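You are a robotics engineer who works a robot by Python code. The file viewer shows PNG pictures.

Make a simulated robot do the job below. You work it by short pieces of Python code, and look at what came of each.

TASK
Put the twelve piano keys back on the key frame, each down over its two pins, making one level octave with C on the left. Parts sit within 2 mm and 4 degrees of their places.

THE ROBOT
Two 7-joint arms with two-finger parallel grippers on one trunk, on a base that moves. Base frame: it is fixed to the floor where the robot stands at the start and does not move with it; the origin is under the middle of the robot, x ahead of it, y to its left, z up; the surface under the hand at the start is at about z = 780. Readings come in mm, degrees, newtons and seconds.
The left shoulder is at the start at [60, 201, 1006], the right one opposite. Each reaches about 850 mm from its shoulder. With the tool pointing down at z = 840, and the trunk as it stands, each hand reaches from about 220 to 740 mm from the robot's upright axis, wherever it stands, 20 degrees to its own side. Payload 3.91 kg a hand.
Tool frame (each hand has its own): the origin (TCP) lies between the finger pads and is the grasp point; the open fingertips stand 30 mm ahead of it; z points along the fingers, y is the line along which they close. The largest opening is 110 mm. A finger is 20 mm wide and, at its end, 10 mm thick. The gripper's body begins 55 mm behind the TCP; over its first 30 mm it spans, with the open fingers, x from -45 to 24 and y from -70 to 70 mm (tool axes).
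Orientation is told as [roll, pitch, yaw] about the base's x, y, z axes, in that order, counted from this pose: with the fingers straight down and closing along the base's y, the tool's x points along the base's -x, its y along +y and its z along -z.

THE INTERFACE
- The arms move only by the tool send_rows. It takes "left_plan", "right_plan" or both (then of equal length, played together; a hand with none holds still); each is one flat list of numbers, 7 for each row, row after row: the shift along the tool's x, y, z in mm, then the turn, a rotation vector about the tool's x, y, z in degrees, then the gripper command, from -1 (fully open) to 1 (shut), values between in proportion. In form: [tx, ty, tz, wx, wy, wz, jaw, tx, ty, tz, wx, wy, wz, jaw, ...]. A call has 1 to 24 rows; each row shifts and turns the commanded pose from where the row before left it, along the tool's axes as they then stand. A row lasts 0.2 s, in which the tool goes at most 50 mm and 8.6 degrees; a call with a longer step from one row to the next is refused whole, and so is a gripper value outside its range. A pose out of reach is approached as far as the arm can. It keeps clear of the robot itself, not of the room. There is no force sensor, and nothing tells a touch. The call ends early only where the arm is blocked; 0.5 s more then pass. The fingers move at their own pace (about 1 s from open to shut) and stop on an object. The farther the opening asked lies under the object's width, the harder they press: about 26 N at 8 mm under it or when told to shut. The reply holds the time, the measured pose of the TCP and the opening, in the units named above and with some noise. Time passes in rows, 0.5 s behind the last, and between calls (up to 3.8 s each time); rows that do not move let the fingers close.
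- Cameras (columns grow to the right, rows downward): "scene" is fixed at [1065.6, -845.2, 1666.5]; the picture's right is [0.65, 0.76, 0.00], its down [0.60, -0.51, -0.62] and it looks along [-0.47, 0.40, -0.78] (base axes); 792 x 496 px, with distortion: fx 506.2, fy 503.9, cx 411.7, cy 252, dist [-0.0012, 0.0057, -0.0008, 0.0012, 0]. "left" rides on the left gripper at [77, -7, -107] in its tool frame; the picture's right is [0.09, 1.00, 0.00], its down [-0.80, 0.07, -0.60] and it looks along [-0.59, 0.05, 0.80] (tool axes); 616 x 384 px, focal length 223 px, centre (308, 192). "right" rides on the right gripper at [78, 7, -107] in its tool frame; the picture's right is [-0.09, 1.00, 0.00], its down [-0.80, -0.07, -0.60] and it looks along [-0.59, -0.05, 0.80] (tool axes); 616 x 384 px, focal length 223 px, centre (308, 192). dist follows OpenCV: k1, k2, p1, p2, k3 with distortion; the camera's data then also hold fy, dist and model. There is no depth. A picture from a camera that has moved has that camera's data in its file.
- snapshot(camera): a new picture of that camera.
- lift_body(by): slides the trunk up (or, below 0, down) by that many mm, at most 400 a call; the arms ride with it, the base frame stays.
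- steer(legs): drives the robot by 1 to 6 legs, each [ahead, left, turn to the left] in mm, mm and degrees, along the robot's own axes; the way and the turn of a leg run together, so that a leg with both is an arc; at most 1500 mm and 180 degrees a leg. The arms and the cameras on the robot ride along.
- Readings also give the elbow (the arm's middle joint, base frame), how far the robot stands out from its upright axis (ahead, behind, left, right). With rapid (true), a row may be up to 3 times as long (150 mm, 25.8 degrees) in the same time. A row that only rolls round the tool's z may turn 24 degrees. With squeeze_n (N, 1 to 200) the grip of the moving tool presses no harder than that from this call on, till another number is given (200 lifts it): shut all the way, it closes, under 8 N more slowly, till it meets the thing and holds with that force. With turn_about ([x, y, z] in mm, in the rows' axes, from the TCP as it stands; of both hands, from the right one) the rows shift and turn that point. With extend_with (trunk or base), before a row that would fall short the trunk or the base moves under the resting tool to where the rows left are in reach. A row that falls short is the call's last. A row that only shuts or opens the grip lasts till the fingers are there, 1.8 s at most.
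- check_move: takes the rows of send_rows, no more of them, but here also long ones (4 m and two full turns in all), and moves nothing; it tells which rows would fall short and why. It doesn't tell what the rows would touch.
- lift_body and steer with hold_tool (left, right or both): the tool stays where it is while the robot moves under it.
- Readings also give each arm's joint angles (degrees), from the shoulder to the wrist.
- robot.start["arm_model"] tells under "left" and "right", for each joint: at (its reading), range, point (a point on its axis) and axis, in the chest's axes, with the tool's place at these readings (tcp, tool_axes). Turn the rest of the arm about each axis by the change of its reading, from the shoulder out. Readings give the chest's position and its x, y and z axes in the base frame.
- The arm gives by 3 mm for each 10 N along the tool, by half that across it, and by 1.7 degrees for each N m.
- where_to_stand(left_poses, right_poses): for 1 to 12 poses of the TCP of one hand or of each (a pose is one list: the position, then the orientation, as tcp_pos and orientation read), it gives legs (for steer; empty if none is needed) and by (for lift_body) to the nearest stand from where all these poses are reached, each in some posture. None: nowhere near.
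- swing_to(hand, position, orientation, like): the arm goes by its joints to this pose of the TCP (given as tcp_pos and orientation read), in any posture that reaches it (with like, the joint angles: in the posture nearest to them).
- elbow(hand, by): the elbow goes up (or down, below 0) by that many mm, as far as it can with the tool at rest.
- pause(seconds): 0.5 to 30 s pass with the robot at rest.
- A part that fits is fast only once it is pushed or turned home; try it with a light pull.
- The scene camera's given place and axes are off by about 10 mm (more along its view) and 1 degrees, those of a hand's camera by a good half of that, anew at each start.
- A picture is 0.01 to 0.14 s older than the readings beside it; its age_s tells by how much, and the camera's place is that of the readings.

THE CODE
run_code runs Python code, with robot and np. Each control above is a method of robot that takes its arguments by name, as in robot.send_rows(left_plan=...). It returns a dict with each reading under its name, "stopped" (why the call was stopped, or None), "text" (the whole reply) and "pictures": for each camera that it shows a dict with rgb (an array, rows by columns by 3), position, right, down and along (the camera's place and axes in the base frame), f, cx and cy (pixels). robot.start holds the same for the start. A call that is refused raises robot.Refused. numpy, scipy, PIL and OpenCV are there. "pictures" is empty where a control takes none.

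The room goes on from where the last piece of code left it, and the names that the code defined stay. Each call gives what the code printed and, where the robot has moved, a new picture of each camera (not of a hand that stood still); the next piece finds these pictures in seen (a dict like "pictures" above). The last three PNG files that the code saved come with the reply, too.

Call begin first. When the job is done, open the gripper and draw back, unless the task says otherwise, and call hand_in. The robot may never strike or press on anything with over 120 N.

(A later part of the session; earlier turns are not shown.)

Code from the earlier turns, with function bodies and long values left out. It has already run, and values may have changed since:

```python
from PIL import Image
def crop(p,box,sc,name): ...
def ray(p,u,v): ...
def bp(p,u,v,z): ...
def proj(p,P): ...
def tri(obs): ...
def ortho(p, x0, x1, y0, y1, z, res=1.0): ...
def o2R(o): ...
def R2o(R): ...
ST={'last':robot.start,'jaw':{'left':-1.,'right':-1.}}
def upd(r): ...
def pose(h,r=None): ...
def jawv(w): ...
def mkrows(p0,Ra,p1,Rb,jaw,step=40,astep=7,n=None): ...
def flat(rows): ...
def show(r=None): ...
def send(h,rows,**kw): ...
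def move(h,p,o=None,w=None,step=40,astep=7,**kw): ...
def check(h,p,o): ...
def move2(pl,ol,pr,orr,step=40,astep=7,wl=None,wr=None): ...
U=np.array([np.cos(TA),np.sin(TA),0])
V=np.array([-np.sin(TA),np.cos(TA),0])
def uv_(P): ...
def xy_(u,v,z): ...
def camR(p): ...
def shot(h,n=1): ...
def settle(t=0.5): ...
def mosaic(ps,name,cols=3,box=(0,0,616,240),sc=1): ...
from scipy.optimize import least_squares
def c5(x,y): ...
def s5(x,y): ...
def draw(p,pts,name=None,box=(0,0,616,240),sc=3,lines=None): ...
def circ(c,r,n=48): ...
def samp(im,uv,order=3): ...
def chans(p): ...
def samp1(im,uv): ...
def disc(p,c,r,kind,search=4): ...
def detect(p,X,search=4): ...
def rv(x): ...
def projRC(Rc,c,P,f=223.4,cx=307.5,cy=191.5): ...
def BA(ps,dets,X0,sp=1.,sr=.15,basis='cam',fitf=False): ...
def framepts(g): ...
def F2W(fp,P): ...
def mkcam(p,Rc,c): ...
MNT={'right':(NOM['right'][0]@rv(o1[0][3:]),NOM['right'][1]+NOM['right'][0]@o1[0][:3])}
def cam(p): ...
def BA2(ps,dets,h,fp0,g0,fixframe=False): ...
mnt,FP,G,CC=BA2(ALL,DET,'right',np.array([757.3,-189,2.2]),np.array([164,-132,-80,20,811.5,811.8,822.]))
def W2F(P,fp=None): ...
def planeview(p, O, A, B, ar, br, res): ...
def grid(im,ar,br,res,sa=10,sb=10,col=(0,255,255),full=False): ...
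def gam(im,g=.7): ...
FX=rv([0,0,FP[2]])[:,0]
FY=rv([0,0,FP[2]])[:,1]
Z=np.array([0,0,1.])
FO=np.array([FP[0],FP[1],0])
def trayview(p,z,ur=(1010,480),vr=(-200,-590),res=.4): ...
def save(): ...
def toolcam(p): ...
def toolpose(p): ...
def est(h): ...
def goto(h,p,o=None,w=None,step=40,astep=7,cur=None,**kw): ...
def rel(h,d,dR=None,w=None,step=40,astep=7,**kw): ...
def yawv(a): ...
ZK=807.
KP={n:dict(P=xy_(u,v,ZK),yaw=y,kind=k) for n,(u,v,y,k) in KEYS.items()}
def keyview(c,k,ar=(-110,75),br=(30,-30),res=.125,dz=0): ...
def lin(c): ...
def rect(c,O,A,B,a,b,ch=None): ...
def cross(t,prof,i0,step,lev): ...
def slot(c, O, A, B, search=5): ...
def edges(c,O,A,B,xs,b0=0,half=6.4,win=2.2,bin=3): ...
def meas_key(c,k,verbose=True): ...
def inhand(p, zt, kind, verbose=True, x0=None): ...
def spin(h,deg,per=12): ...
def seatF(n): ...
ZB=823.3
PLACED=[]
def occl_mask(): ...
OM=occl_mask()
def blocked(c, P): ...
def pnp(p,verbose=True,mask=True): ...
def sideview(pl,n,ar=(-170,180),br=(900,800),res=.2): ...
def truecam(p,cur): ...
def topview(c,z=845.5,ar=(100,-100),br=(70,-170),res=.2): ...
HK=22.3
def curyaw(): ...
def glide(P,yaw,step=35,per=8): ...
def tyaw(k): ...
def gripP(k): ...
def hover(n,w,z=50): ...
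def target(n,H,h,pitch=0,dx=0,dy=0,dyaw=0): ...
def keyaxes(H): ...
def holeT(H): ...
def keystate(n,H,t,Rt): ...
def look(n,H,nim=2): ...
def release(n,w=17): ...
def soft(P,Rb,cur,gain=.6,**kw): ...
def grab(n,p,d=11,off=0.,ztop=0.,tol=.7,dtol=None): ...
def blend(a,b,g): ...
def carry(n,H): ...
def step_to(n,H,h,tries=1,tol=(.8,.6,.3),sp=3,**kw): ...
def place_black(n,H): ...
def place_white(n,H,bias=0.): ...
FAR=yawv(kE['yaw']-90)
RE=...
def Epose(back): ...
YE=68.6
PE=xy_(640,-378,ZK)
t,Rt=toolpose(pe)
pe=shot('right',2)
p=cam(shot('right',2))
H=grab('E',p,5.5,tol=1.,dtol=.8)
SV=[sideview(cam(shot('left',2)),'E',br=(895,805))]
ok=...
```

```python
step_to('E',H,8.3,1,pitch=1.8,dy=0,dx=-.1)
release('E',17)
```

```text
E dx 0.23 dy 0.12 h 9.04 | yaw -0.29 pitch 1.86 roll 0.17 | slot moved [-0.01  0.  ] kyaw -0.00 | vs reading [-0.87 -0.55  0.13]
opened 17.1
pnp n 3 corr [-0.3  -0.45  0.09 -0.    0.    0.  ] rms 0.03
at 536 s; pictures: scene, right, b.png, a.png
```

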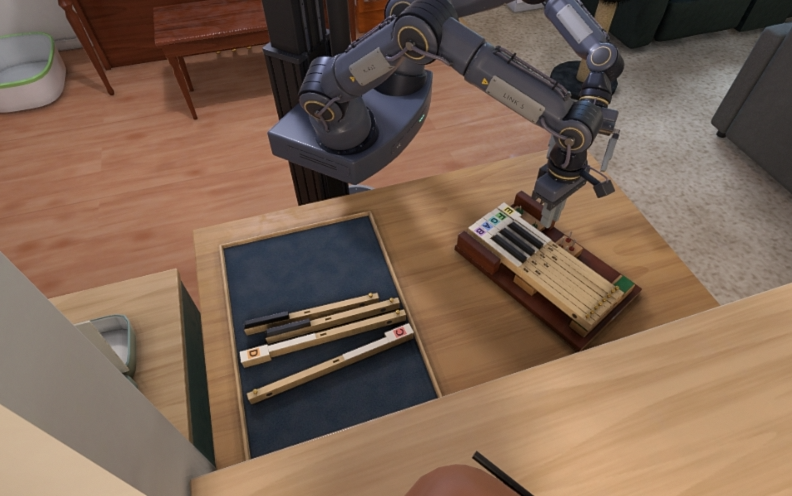

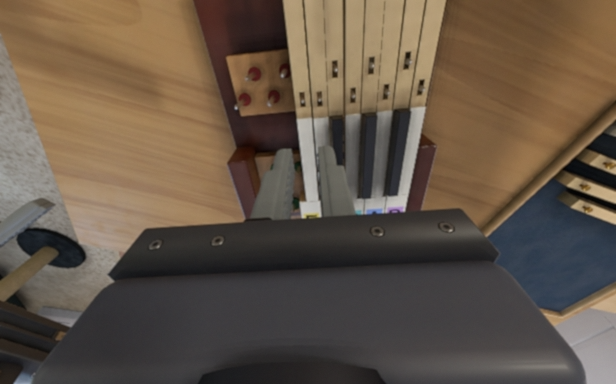

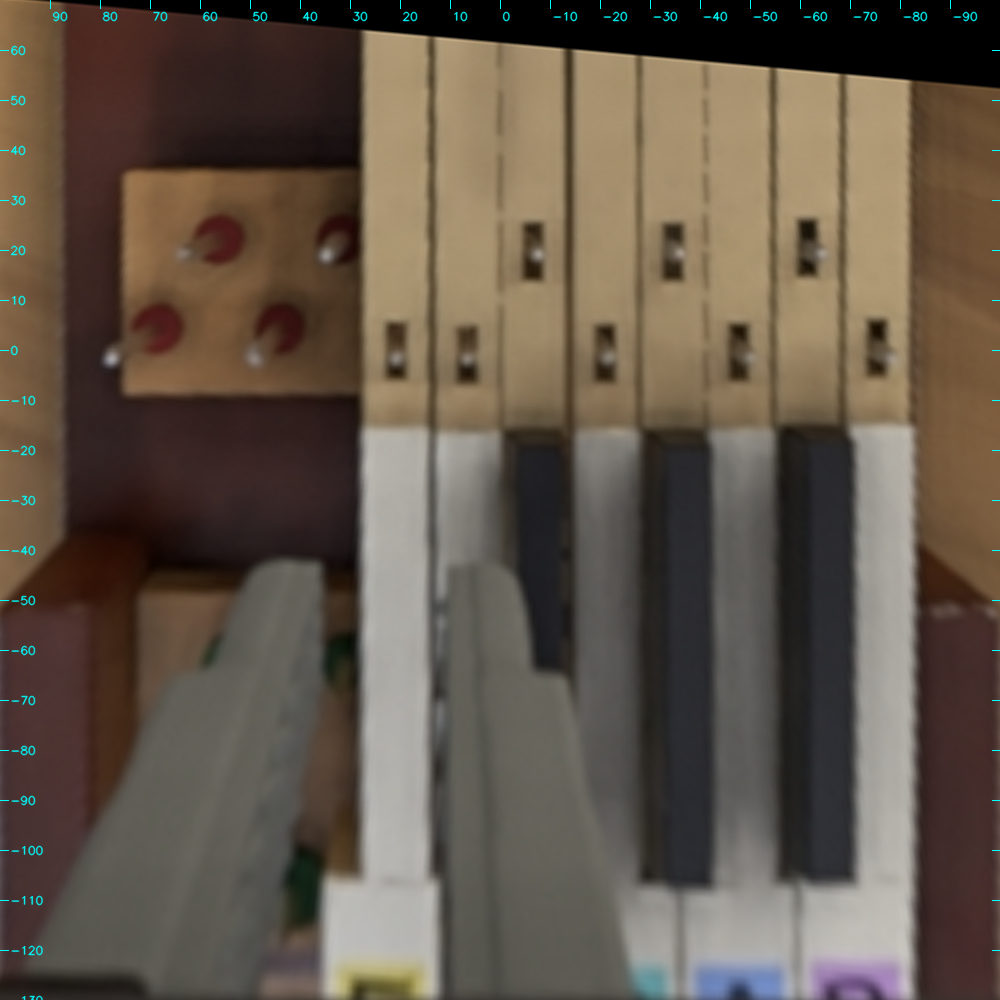

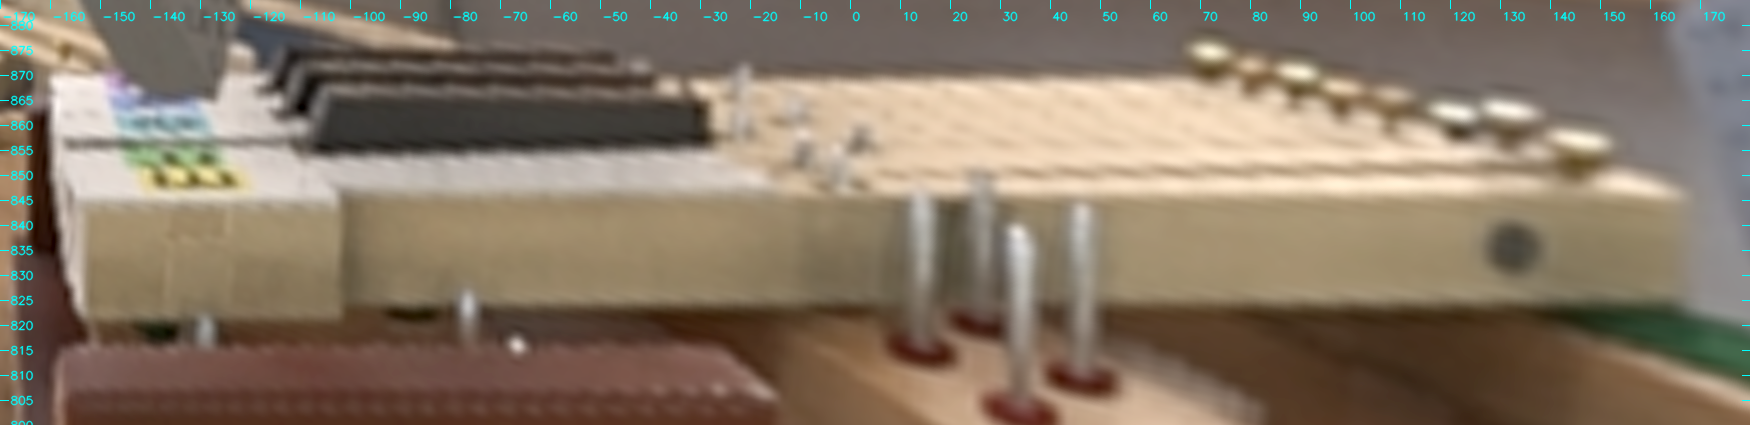

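```python
rel('right',[0,0,30]);glide([610,-450,950],82)
LP=([640,25,925],[0,-50,-60])
print(check('left',[552,-190,890],[0,-48,2]))
goto('left',[560,-80,935],[0,-48,-25]);goto('left',[552,-190,890],[0,-48,2],step=25);settle();show()
pl=cam(shot('left',5));print(pl['position'])
def frontview(pl,x=-155,ar=(100,-100),br=(875,810),res=.125):
    return grid(gam(planeview(pl,FO+x*FX,FY,Z,ar,br,res),1.2),ar,br,res,10,5)
Image.fromarray(np.vstack([frontview(pl),frontview(pl,145,br=(875,835))])).save('a.png')
```

```text
every row is in reach
left [551.1, -192.4, 888.8] [-0.2, -48.0, 1.7] w 110.0 q [-85.3, 69.9, -45.3, 97.0, 30.2, 2.9, 12.9] el [155.3, -199.3, 1224.8]
right [610.8, -450.8, 947.0] [0.1, -0.1, 82.2] w 16.9 q [-6.6, 22.6, -49.3, 90.9, 1.5, 61.0, -97.6] el [343.7, -378.2, 1306.6]
base [55.2, -179.7, 23.8] chest [54.7, -183.4, 1007.4] out [502.0, 287.0, 287.0, 558.0] t 543.2 stopped None
[ 416.28 -197.07  901.41]
at 543 s; pictures: scene, right, left, a.png
```

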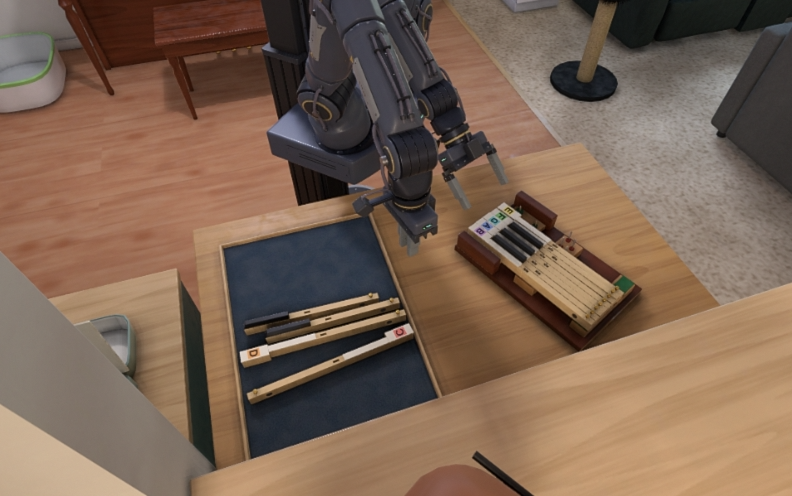

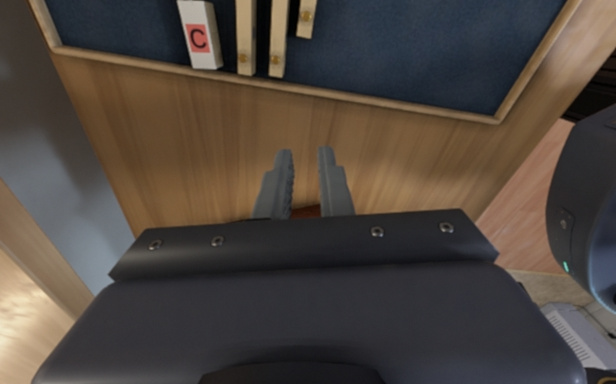

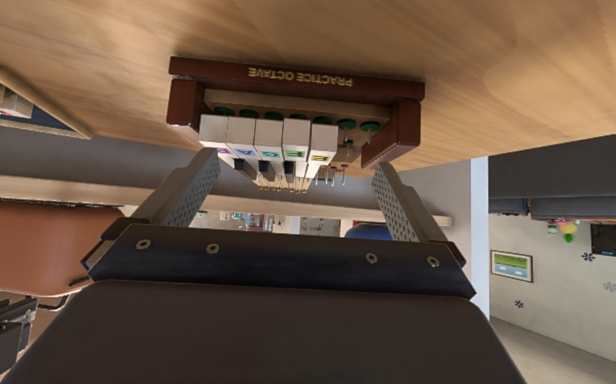

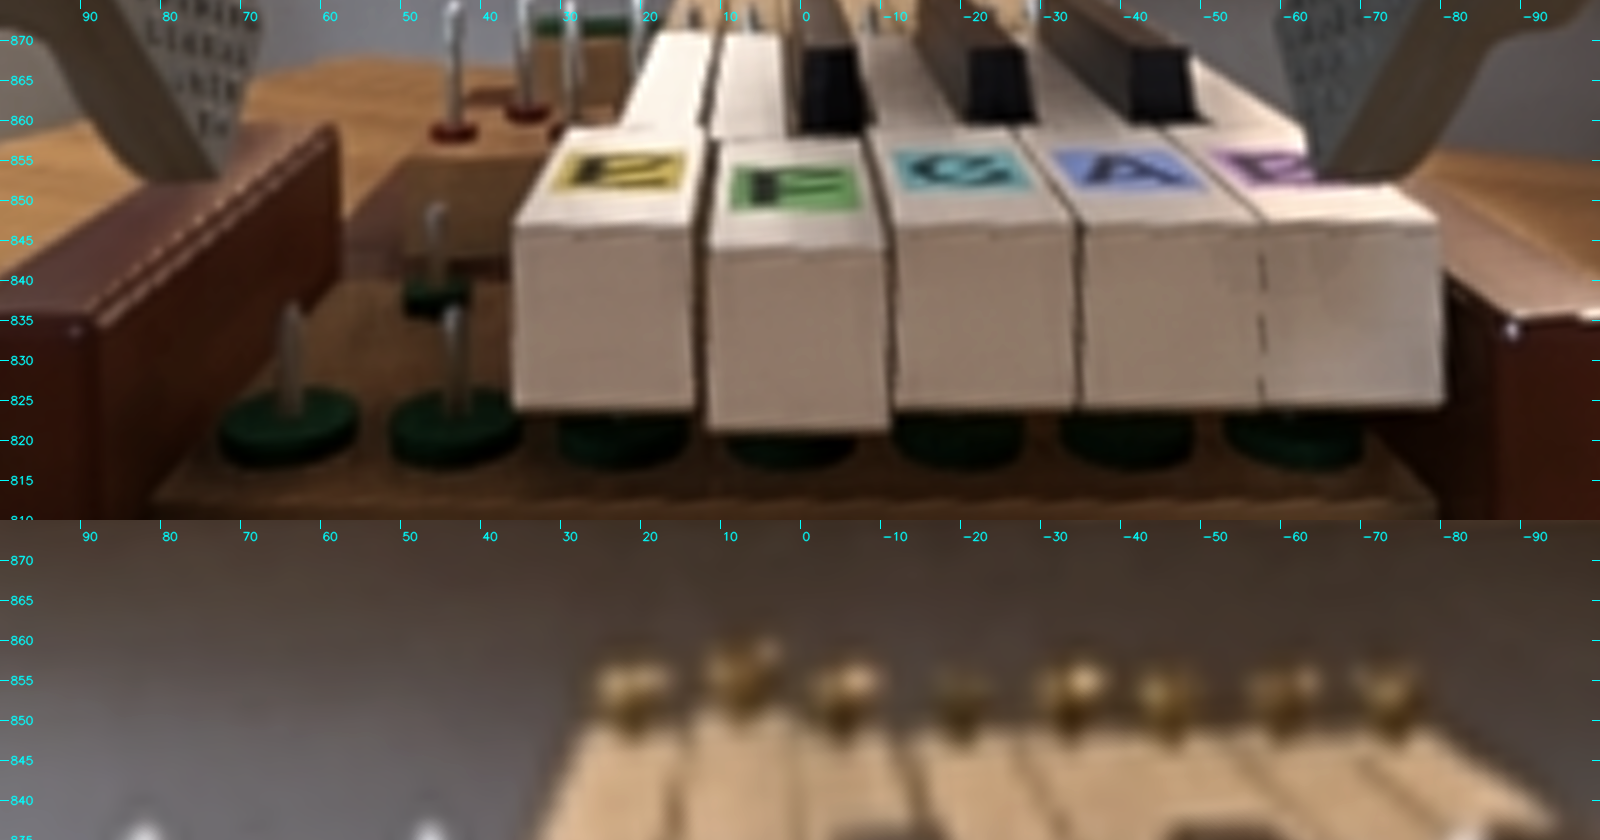

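```python
goto('left',[560,-80,935],[0,-48,-25]);goto('left',[630,45,930],[0,-50,-60])
p=hover('D',20);show()
```

```text
slot [ 0.36 -0.32 11.79  4.18] dyaw 0.07 mid0 -0.36 w 12.83 n 13 res 0.01
slot [-0.01  0.34 11.91  4.27] dyaw 0.01 mid0 0.27 w 12.82 n 13 res 0.02
err along -0.68 across -0.69 z 50.39 yaw 0.31 w 19.8 [24.9, 52.1, -77.0, 71.7, 51.5, 71.0, 42.0]
left [629.2, 45.6, 932.1] [0.4, -49.9, -60.4] w 110.0 q [15.1, 65.0, 50.4, 65.8, -20.3, 51.1, -65.7] el [249.2, 260.8, 1113.0]
right [591.8, -683.4, 856.8] [0.3, -0.1, -111.1] w 19.8 q [24.9, 52.1, -77.0, 71.7, 51.5, 71.0, 42.0] el [484.1, -408.6, 1160.0]
base [55.2, -179.7, 23.8] chest [55.7, -183.0, 1006.7] out [689.0, 287.0, 405.0, 732.0] t 556.6 stopped None
at 557 s; pictures: scene, right, left, a.png
```

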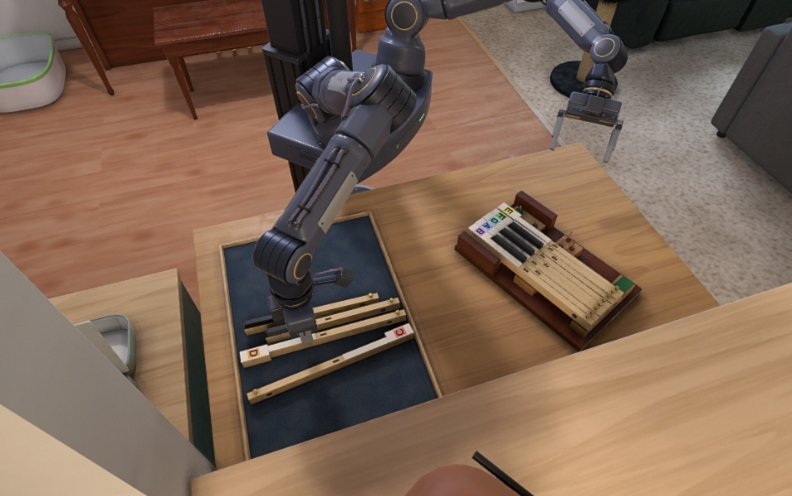

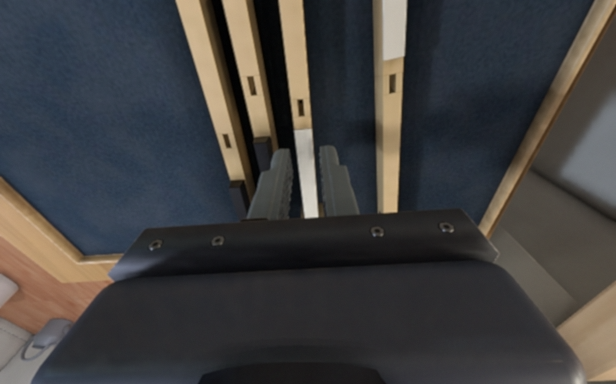

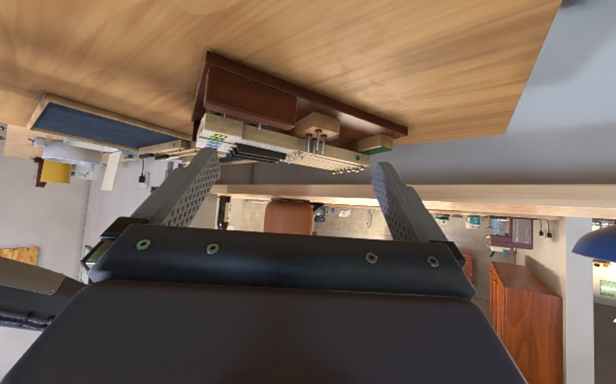

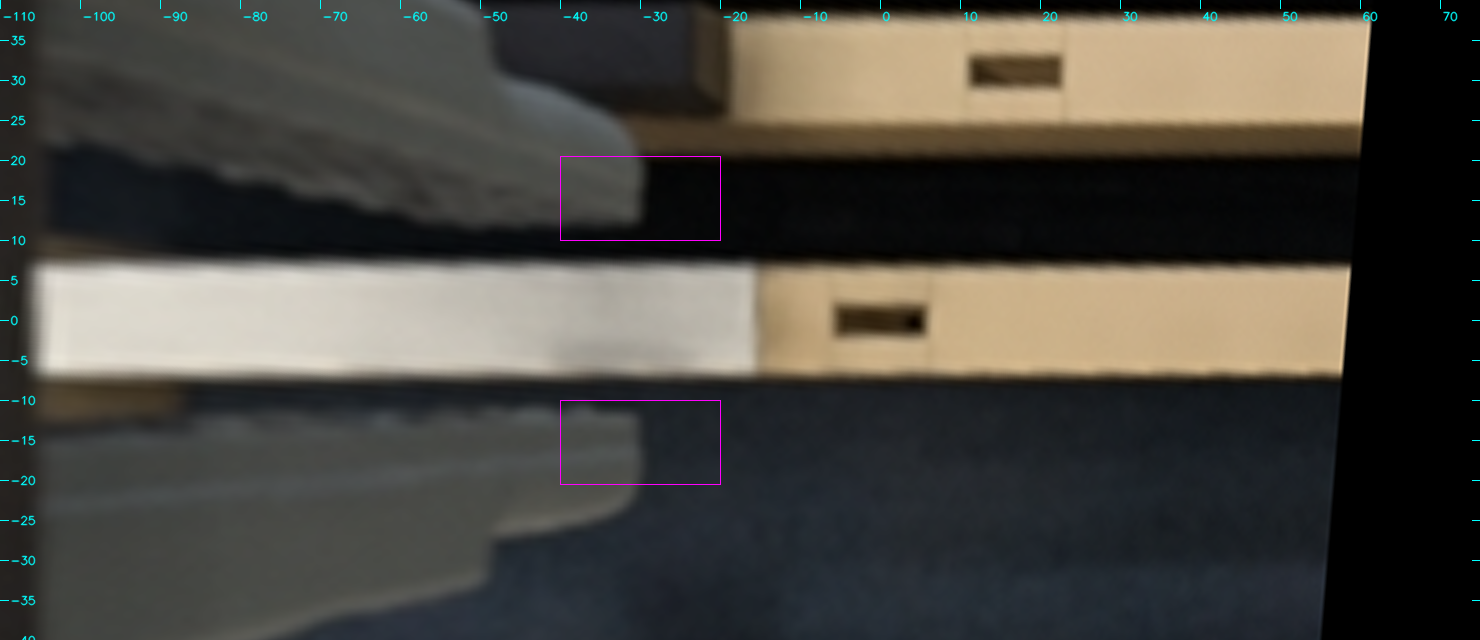

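```python
H=grab('D',p,10.5,tol=1.,off=-.3)
if H:
    carry('D',H)
    place_white('D',H,-.15)
```

```text
above: along 0.09 across 0.30 z 33.36 yaw 0.33
  down: along 0.11 across -0.00 z 20.58 (want 19.5) [  -0.04   -0.03 -111.4 ]
  width 12.2 zt 20.22 [  -0.13   -0.01 -111.4 ]
in hand: slot [29.59 -0.05 20.22] size [11.88  4.22] yaw 0.03 mid0 -0.00 width 12.82 slope -0.0010 res 0.01
in hand: slot [29.59 -0.04 20.22] size [11.9   4.25] yaw 0.03 mid0 -0.05 width 12.90 slope -0.0010 res 0.01
   D dx 0.38 dy 0.05 h 53.89 | yaw -0.13 pitch 0.15 roll -0.14 | slot moved [-0.02 -0.03] kyaw -0.01 | vs reading [-0.83 -0.86  0.03]
   D dx -0.99 dy -0.08 h 46.17 | yaw -0.15 pitch -0.32 roll 0.23 | slot moved [-0.04 -0.02] kyaw -0.01 | vs reading [-0.41  0.1   0.1 ]
   D dx 0.16 dy -0.55 h 39.90 | yaw -0.06 pitch -0.18 roll -0.11 | slot moved [-0.05 -0.03] kyaw -0.02 | vs reading [ 0.29 -0.34 -0.12]
   D dx 0.32 dy -0.71 h 35.46 | yaw -0.03 pitch -0.19 roll -0.06 | slot moved [-0.04 -0.03] kyaw 0.00 | vs reading [ 0.59  0.3  -0.06]
   D dx 0.31 dy -0.74 h 35.46 | yaw -0.03 pitch -0.19 roll -0.06 | slot moved [-0.03 -0.03] kyaw 0.01 | vs reading [ 0.62  0.26 -0.06]
   D dx -0.21 dy -0.36 h 35.29 | yaw -0.17 pitch 0.14 roll 0.32 | slot moved [-0.04 -0.03] kyaw -0.01 | vs reading [-1.31  0.38  0.2 ]
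   D dx -0.51 dy 0.43 h 28.26 | yaw -0.13 pitch 0.10 roll 0.38 | slot moved [-0.04 -0.03] kyaw -0.01 | vs reading [-1.02  0.16  0.16]
   D dx 0.42 dy -0.45 h 18.59 | yaw -0.01 pitch 0.20 roll 0.04 | slot moved [-0.02 -0.06] kyaw 0.00 | vs reading [ 0.45 -0.34 -0.16]
   D dx 0.73 dy -0.48 h 10.64 | yaw -0.01 pitch 0.14 roll 0.21 | slot moved [-0.04 -0.04] kyaw -0.02 | vs reading [-0.65  0.07  0.14]
   D dx -0.23 dy -0.14 h 4.03 | yaw 0.04 pitch 0.06 roll -0.06 | slot moved [-0.04 -0.03] kyaw 0.00 | vs reading [-0.16 -0.2   0.  ]
   D dx -0.66 dy -0.21 h 1.26 | yaw -0.06 pitch -0.18 roll -0.16 | slot moved [-0.04  0.05] kyaw 0.01 | vs reading [-0.8   0.44  0.24]
opened 16.8
pnp n 1 corr [-0.3   0.4   0.12  0.    0.    0.  ] rms 0.02
at 594 s; pictures: scene, right, b.png, a.png
```

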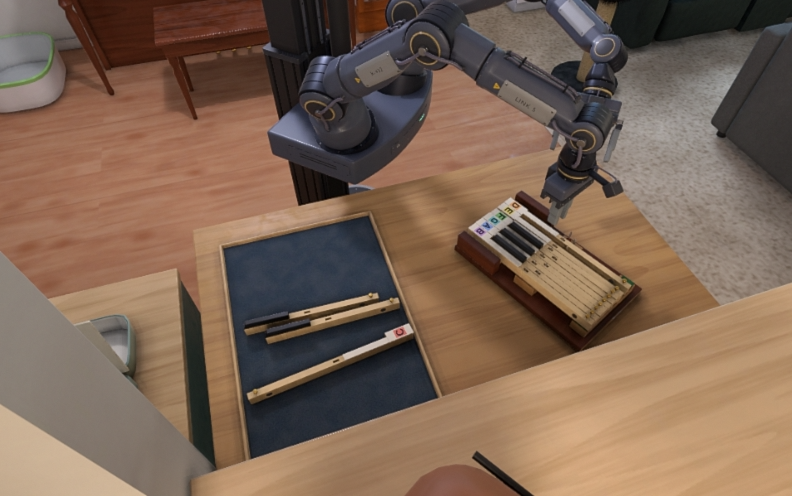

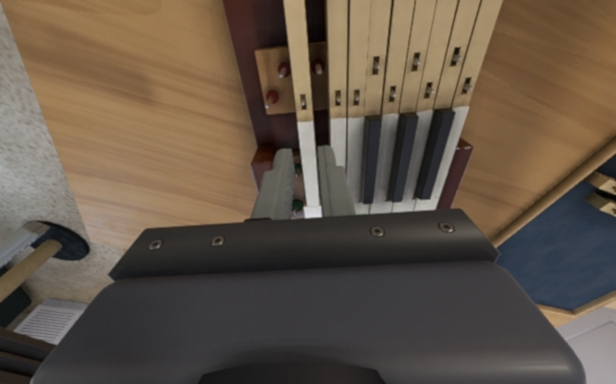

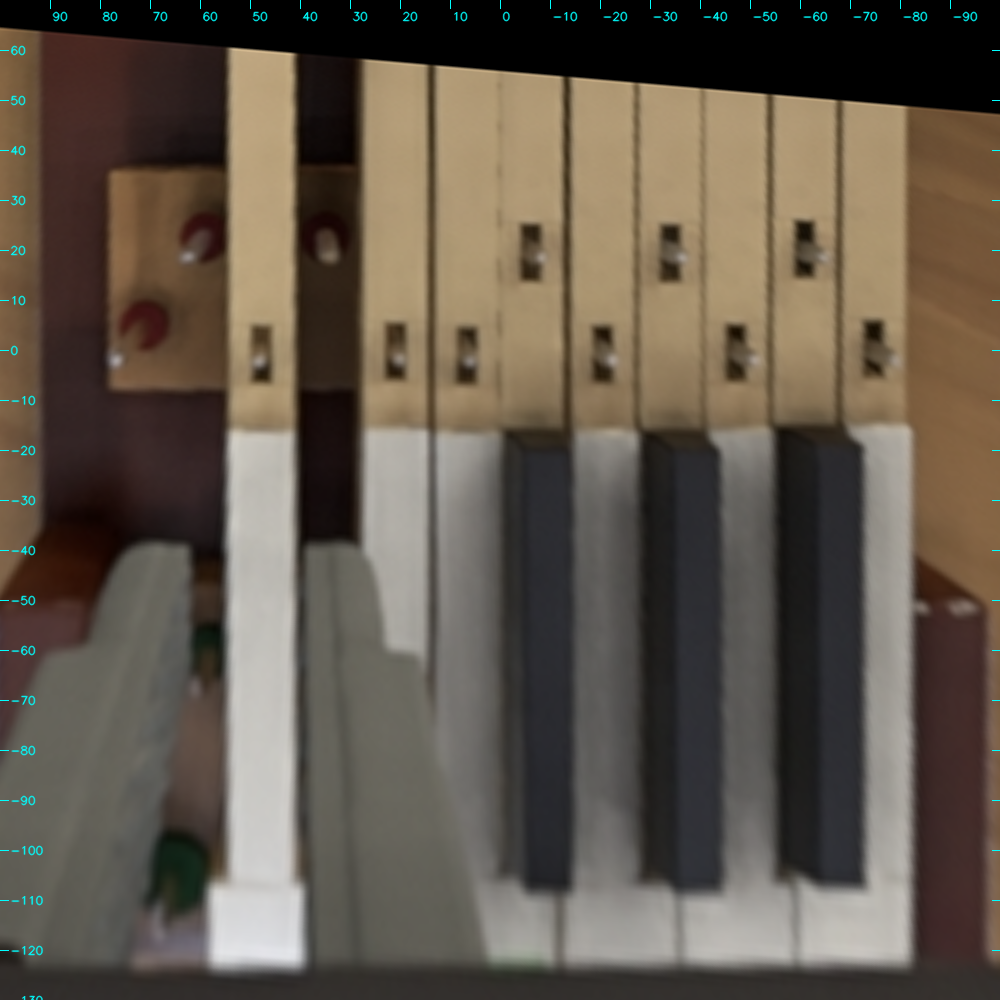

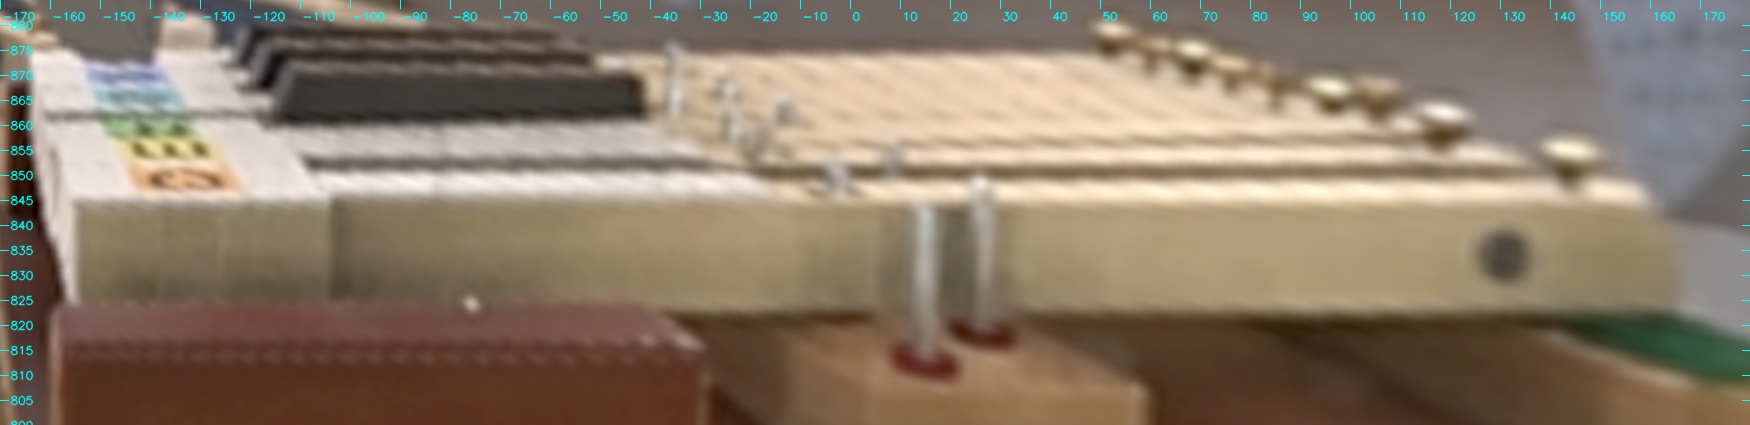

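```python
_pnp=pnp
import io,contextlib
def pnp(p,verbose=True,mask=True):
    b=io.StringIO()
    with contextlib.redirect_stdout(b): r=_pnp(p,True,mask)
    if 'no discs' in b.getvalue():
        print('(0)',end='');return r[0]+[-.25,-.1,.1],r[1]
    if verbose: print(b.getvalue(),end='')
    else: print('(%s)'%b.getvalue().split()[2],end='')
    return r
p=hover('C',24);show()
H=grab('C',p,10.5,tol=1.5)
```

```text
slot [-0.15  1.33 11.84  4.25] dyaw -0.06 mid0 1.17 w 12.95 n 13 res 0.06
slot [ 0.3  -0.59 11.72  4.15] dyaw -0.03 mid0 -0.63 w 12.78 n 13 res 0.03
err along -0.54 across -0.43 z 49.52 yaw 0.27 w 23.8 [31.0, 45.7, -45.3, 59.2, 22.7, 66.6, -118.8]
left [629.3, 46.4, 930.5] [0.3, -49.9, -60.4] w 110.0 q [15.1, 65.0, 50.3, 65.9, -20.3, 51.0, -65.7] el [248.4, 259.2, 1114.3]
right [672.5, -639.1, 855.6] [-0.3, 0.4, 75.7] w 23.8 q [31.0, 45.7, -45.3, 59.2, 22.7, 66.6, -118.8] el [457.1, -438.0, 1188.3]
base [55.2, -179.7, 23.8] chest [56.3, -182.6, 1006.8] out [689.0, 287.0, 405.0, 747.0] t 602.6 stopped None
  above: along 0.57 across 0.63 z 35.73 yaw 0.29
  down: along 0.17 across -0.67 z 19.45 (want 19.5) [ 0.16 -0.23 75.19]
  width 12.3 zt 19.25 [ 0.26 -0.23 75.18]
in hand: slot [30.08 -0.13 19.25] size [11.75  4.17] yaw 0.21 mid0 0.10 width 12.78 slope 0.0009 res 0.03
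in hand: slot [30.08 -0.13 19.25] size [11.76  4.22] yaw 0.19 mid0 0.06 width 12.84 slope 0.0006 res 0.02
at 610 s; pictures: scene, right, a.png
```

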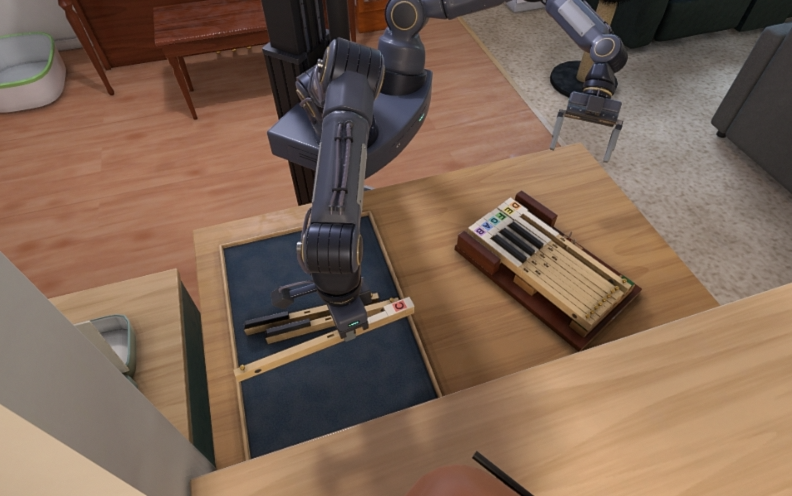

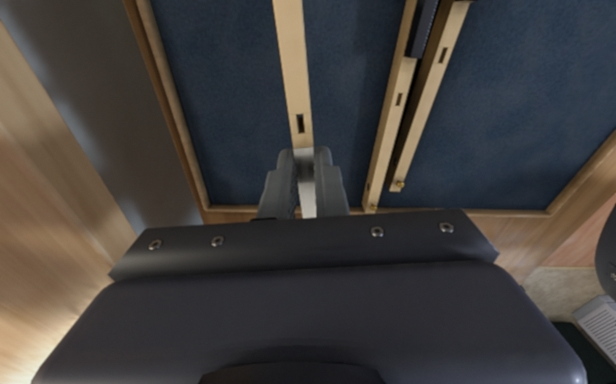

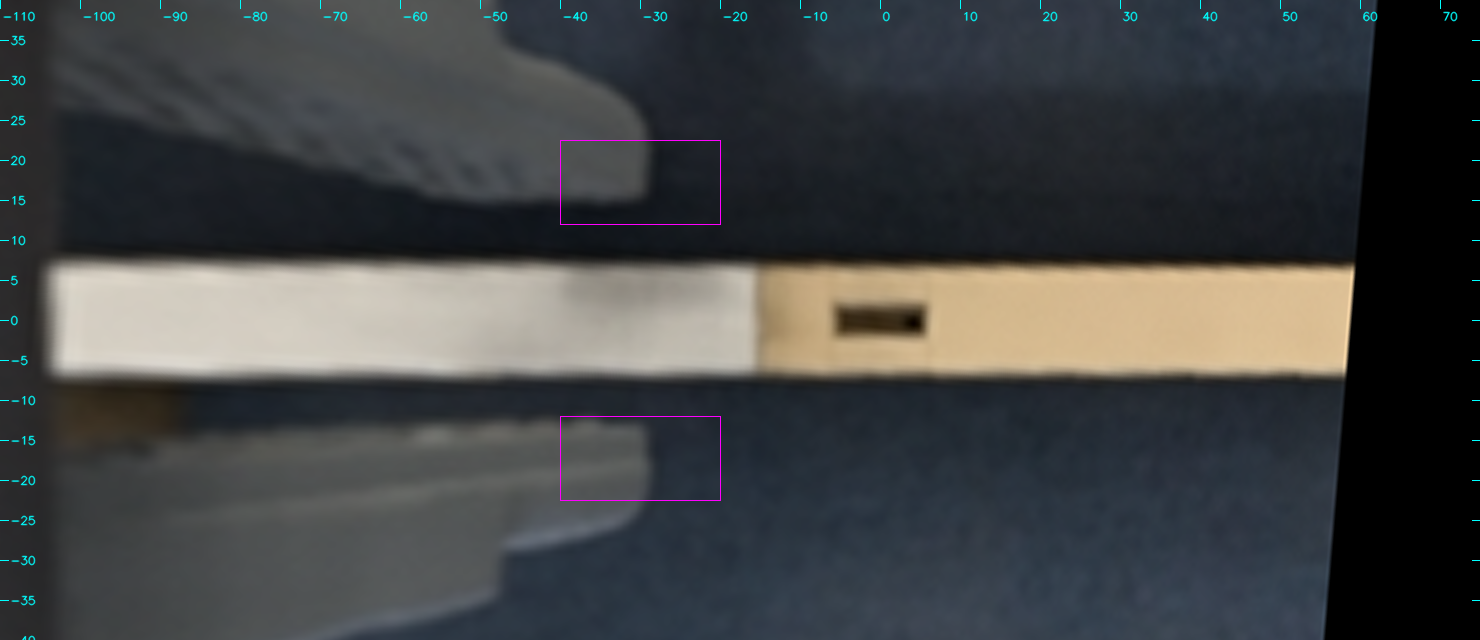

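```python
H['yaw']=.17
carry('C',H);show()
Image.fromarray(topview(truecam(ST['p'],ST['cur']),ar=(120,-80),br=(70,-110))).save('b.png')
Image.fromarray(sideview(cam(shot('left',2)),'C')).save('a.png')
```

```text
(0)   C dx 0.16 dy 1.56 h 55.23 | yaw 0.05 pitch 0.43 roll -0.10 | slot moved [0.03 0.05] kyaw 0.08 | vs reading [-0.25 -0.1   0.1 ]
(0)   C dx 0.00 dy 0.23 h 47.88 | yaw 0.04 pitch -0.05 roll 0.21 | slot moved [0.01 0.06] kyaw 0.09 | vs reading [-0.25 -0.1   0.1 ]
(0)   C dx 0.47 dy -0.08 h 39.59 | yaw 0.00 pitch -0.06 roll 0.21 | slot moved [-0.01  0.07] kyaw 0.07 | vs reading [-0.25 -0.1   0.1 ]
left [628.5, 46.7, 930.9] [0.3, -49.8, -60.4] w 110.0 q [15.1, 64.8, 50.4, 66.0, -20.3, 51.0, -65.6] el [247.9, 256.7, 1111.4]
right [724.5, -115.2, 904.4] [0.2, -0.3, -178.1] w 12.3 q [-11.5, 57.4, -20.8, 50.2, -2.9, 74.4, -157.5] el [451.3, -239.0, 1194.9]
base [55.2, -179.7, 23.8] chest [56.4, -181.5, 1006.3] out [738.0, 287.0, 407.0, 287.0] t 619.4 stopped None
at 619 s; pictures: scene, right, b.png, a.png
```

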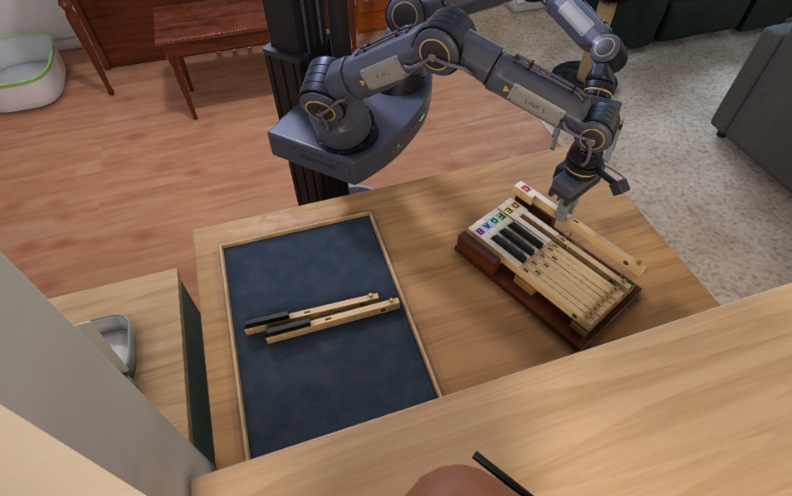

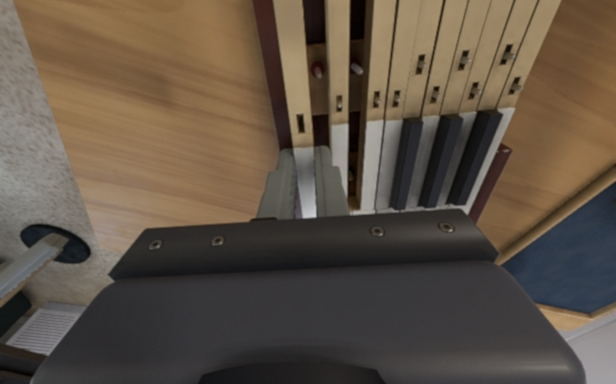

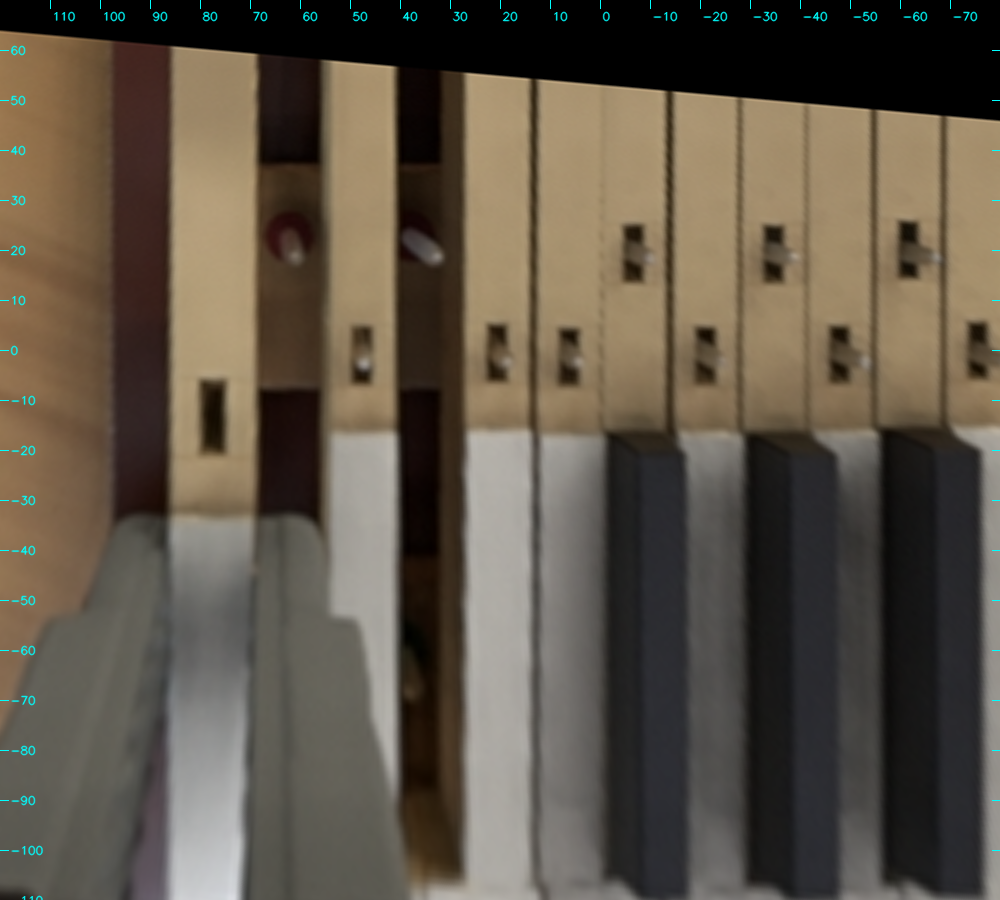

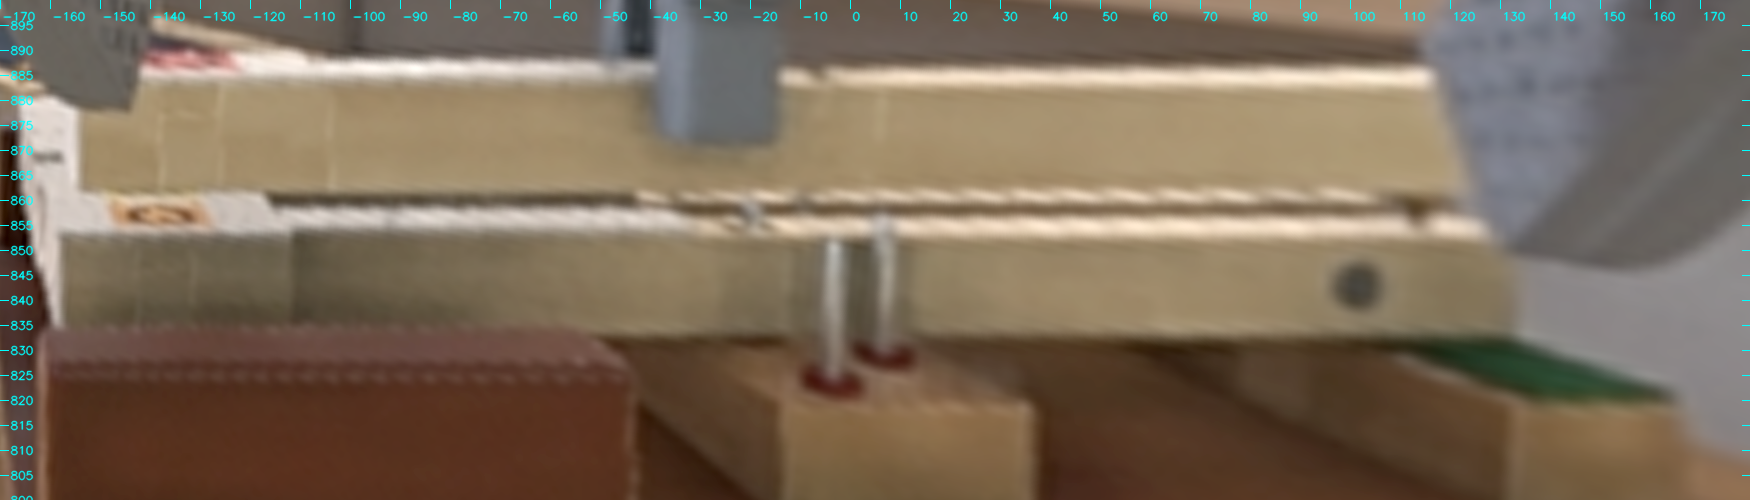

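```python
H['yaw']=.1;H['S'][1]=-.07
place_white('C',H,-.1)
```

```text
(0)   C dx -0.25 dy -0.73 h 35.53 | yaw -0.02 pitch -0.02 roll 0.22 | slot moved [0.   0.01] kyaw 0.07 | vs reading [-0.25 -0.1   0.1 ]
(0)   C dx -0.25 dy -0.73 h 35.53 | yaw -0.02 pitch -0.02 roll 0.22 | slot moved [0.01 0.01] kyaw 0.07 | vs reading [-0.25 -0.1   0.1 ]
(0)   C dx 0.46 dy -0.34 h 36.18 | yaw -0.05 pitch 0.10 roll -0.12 | slot moved [0.02 0.02] kyaw 0.05 | vs reading [-0.25 -0.1   0.1 ]
(0)   C dx 1.20 dy -0.34 h 28.34 | yaw -0.08 pitch 0.06 roll -0.11 | slot moved [0.01 0.02] kyaw 0.05 | vs reading [-0.25 -0.1   0.1 ]
(0)   C dx 1.26 dy -0.54 h 28.59 | yaw -0.08 pitch 0.08 roll -0.11 | slot moved [0.   0.02] kyaw 0.06 | vs reading [-0.25 -0.1   0.1 ]
(0)   C dx 0.29 dy -0.52 h 27.98 | yaw -0.06 pitch 0.09 roll -0.10 | slot moved [0.   0.02] kyaw 0.06 | vs reading [-0.25 -0.1   0.1 ]
(0)   C dx -1.30 dy 0.58 h 19.12 | yaw -0.02 pitch 0.17 roll -0.06 | slot moved [0.02 0.02] kyaw 0.03 | vs reading [-0.25 -0.1   0.1 ]
(0)   C dx 0.08 dy -0.07 h 9.26 | yaw -0.02 pitch -0.10 roll -0.07 | slot moved [0.02 0.02] kyaw 0.03 | vs reading [-0.25 -0.1   0.1 ]
(0)   C dx 0.66 dy 0.46 h 4.02 | yaw -0.05 pitch -0.16 roll -0.11 | slot moved [-0.03 -0.02] kyaw 0.04 | vs reading [-0.25 -0.1   0.1 ]
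(0)   C dx -0.89 dy 0.14 h 1.70 | yaw -0.01 pitch -0.03 roll -0.06 | slot moved [0.04 0.09] kyaw 0.04 | vs reading [-0.25 -0.1   0.1 ]
opened 17.3
(0)
at 636 s; pictures: scene, right, b.png, a.png
```

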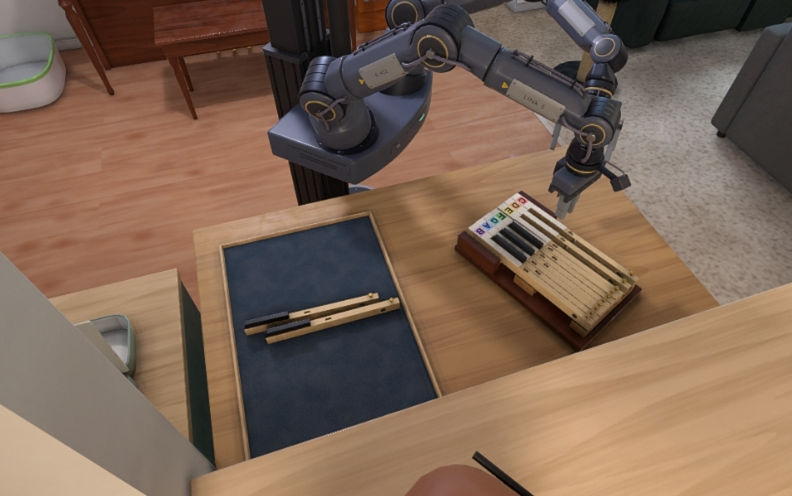

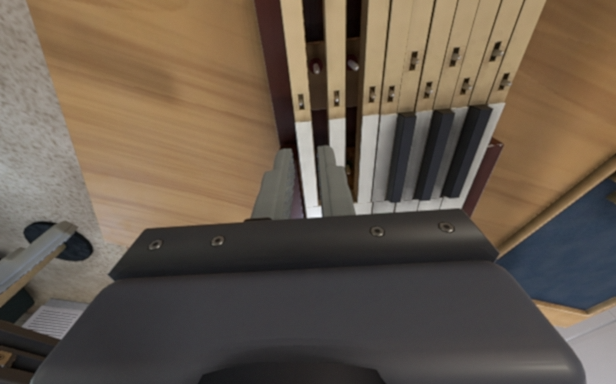

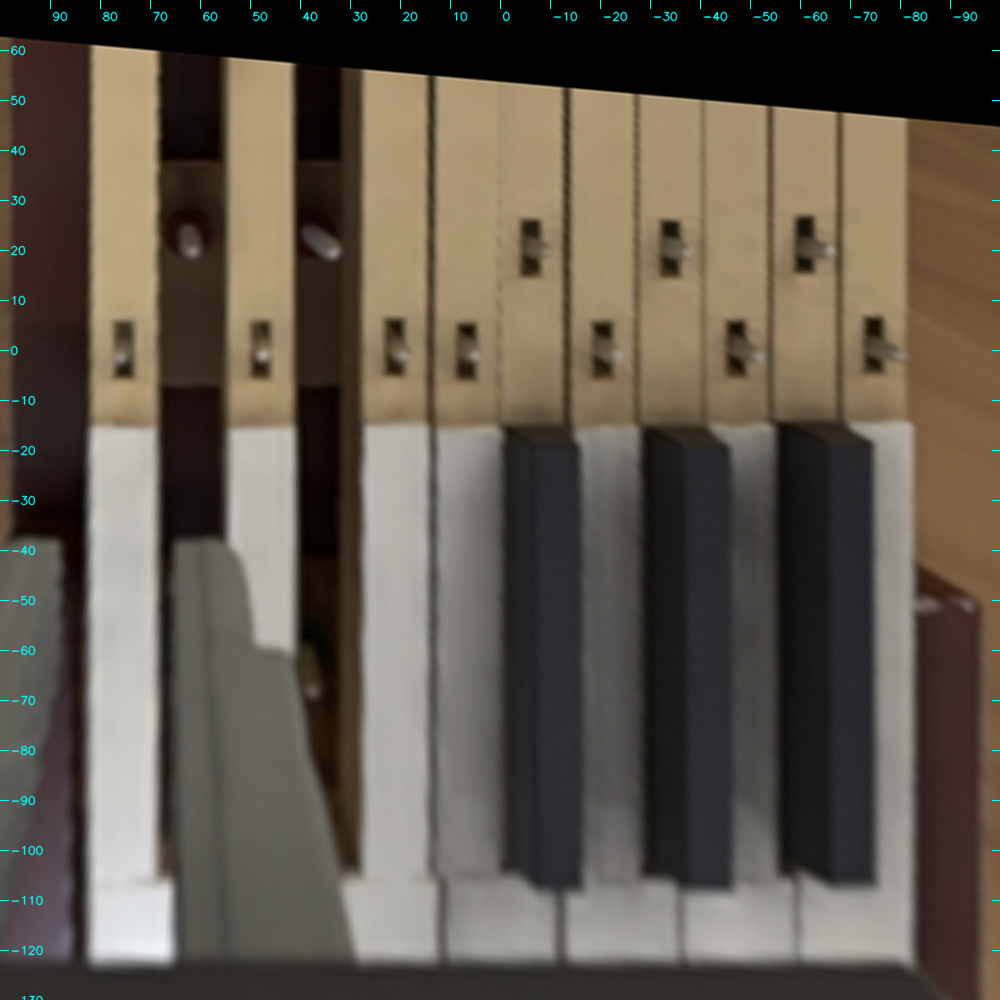

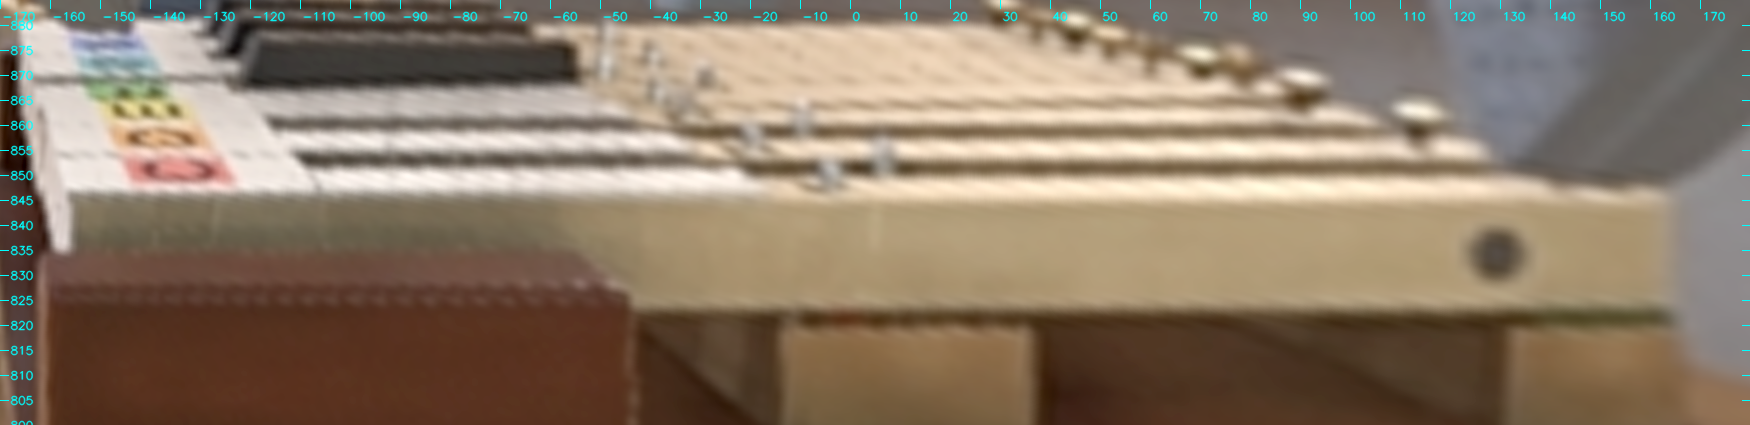

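```python
ZT=ZB+HK
def slotfit(c,n):
    O=F2W(FP,seatF(n)+[0,0,ZT])[0]
    a=np.arange(-9,9.01,.15);b=np.arange(-5,5.01,.15)
    im,ok=rect(c,O,FX,FY,a,b)
    if not ok.all(): return None
    uv=proj(c,[O+sx*9*FX+sy*5*FY for sx in(1,-1) for sy in(1,-1)]).astype(int)
    if OM[uv[:,1],uv[:,0]].any(): return None
    AA,BB=np.meshgrid(a,b);bg=np.median(im[np.abs(BB)>3.6]);im=im/bg
    from scipy.special import erf
    def model(x):
        s=x[3];box=.25*(erf((AA-x[0]+5.9)/s)-erf((AA-x[0]-5.9)/s))*(erf((BB-x[1]+2.12)/s)-erf((BB-x[1]-2.12)/s))
        return 1-x[2]*box
    W=np.abs(AA)>2.8
    sol=least_squares(lambda x:(model(x)-im)[W],[0,0,.8,.9],loss='cauchy',f_scale=.08,bounds=([-2.5,-2,.3,.5],[2.5,2,1,1.6]))
    return O,O+sol.x[0]*FX+sol.x[1]*FY
def pnp(p,verbose=True,mask=True):
    t,Rt=toolpose(p);Rm,Pm=MNT[p['hand']];t0=t
    for it in range(2):
        c=mkcam(p,Rt@Rm,t+Rt@Pm)
        f=[r for r in(slotfit(c,n) for n in PLACED) if r is not None]
        Xs=np.array([r[0] for r in f]);uv=proj(c,[r[1] for r in f])
        sol=least_squares(lambda x:np.r_[((projRC(Rt@Rm,t0+x+Rt@Pm,Xs)-uv)/.45).ravel(),x/.5],np.zeros(3),loss='soft_l1')
        t=t0+sol.x
    if verbose: print('slots',len(f),'corr',sol.x,'res',np.array([W2F(r[1])[0]-W2F(r[0])[0] for r in f])[:,:2].T,PLACED)
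    else: print('(s%d)'%len(f),end='')
    return t,Rt
pnp(ST['p'])
p=hover('k4',22,z=58)
H=grab('k4',p,-3.,ztop=13,tol=1.)
```

```text
slots 9 corr [-0.56 -0.43  0.17] res [[-0.37 -0.08  0.02  0.65  0.8  -0.65  0.08  0.26 -0.25]
 [-0.26  0.37 -0.07  0.2   0.38 -0.34  0.51  0.36 -0.18]] ['G', 'A', 'G#', 'B', 'A#', 'F', 'F#', 'E', 'D', 'C']
slot [ 1.02 -1.21 11.73  4.21] dyaw -0.22 mid0 -1.19 w 12.71 n 14 res 0.02
slot [-0.42  0.94 11.75  4.11] dyaw 0.13 mid0 0.92 w 12.80 n 14 res 0.02
err along 0.32 across 0.22 z 57.09 yaw 0.02 w 21.8 [20.3, 50.6, -81.6, 79.6, 52.4, 70.3, 37.7]
  above: along 1.07 across -1.55 z 48.86 yaw -0.00
  above: along 0.99 across 0.55 z 47.00 yaw 0.01
  down: along -0.05 across -0.66 z 32.54 (want 33.0) [  -0.05   -0.04 -111.34]
  width 9.8 zt 32.67 [   0.22    0.23 -111.73]
in hand: slot [46.5  -0.26 32.67] size [11.77  4.19] yaw 0.19 mid0 0.30 width 12.65 slope -0.0007 res 0.01
in hand: slot [46.52 -0.2  32.67] size [11.81  4.2 ] yaw 0.13 mid0 0.25 width 12.62 slope -0.0002 res 0.01
at 658 s; pictures: scene, right, a.png
```

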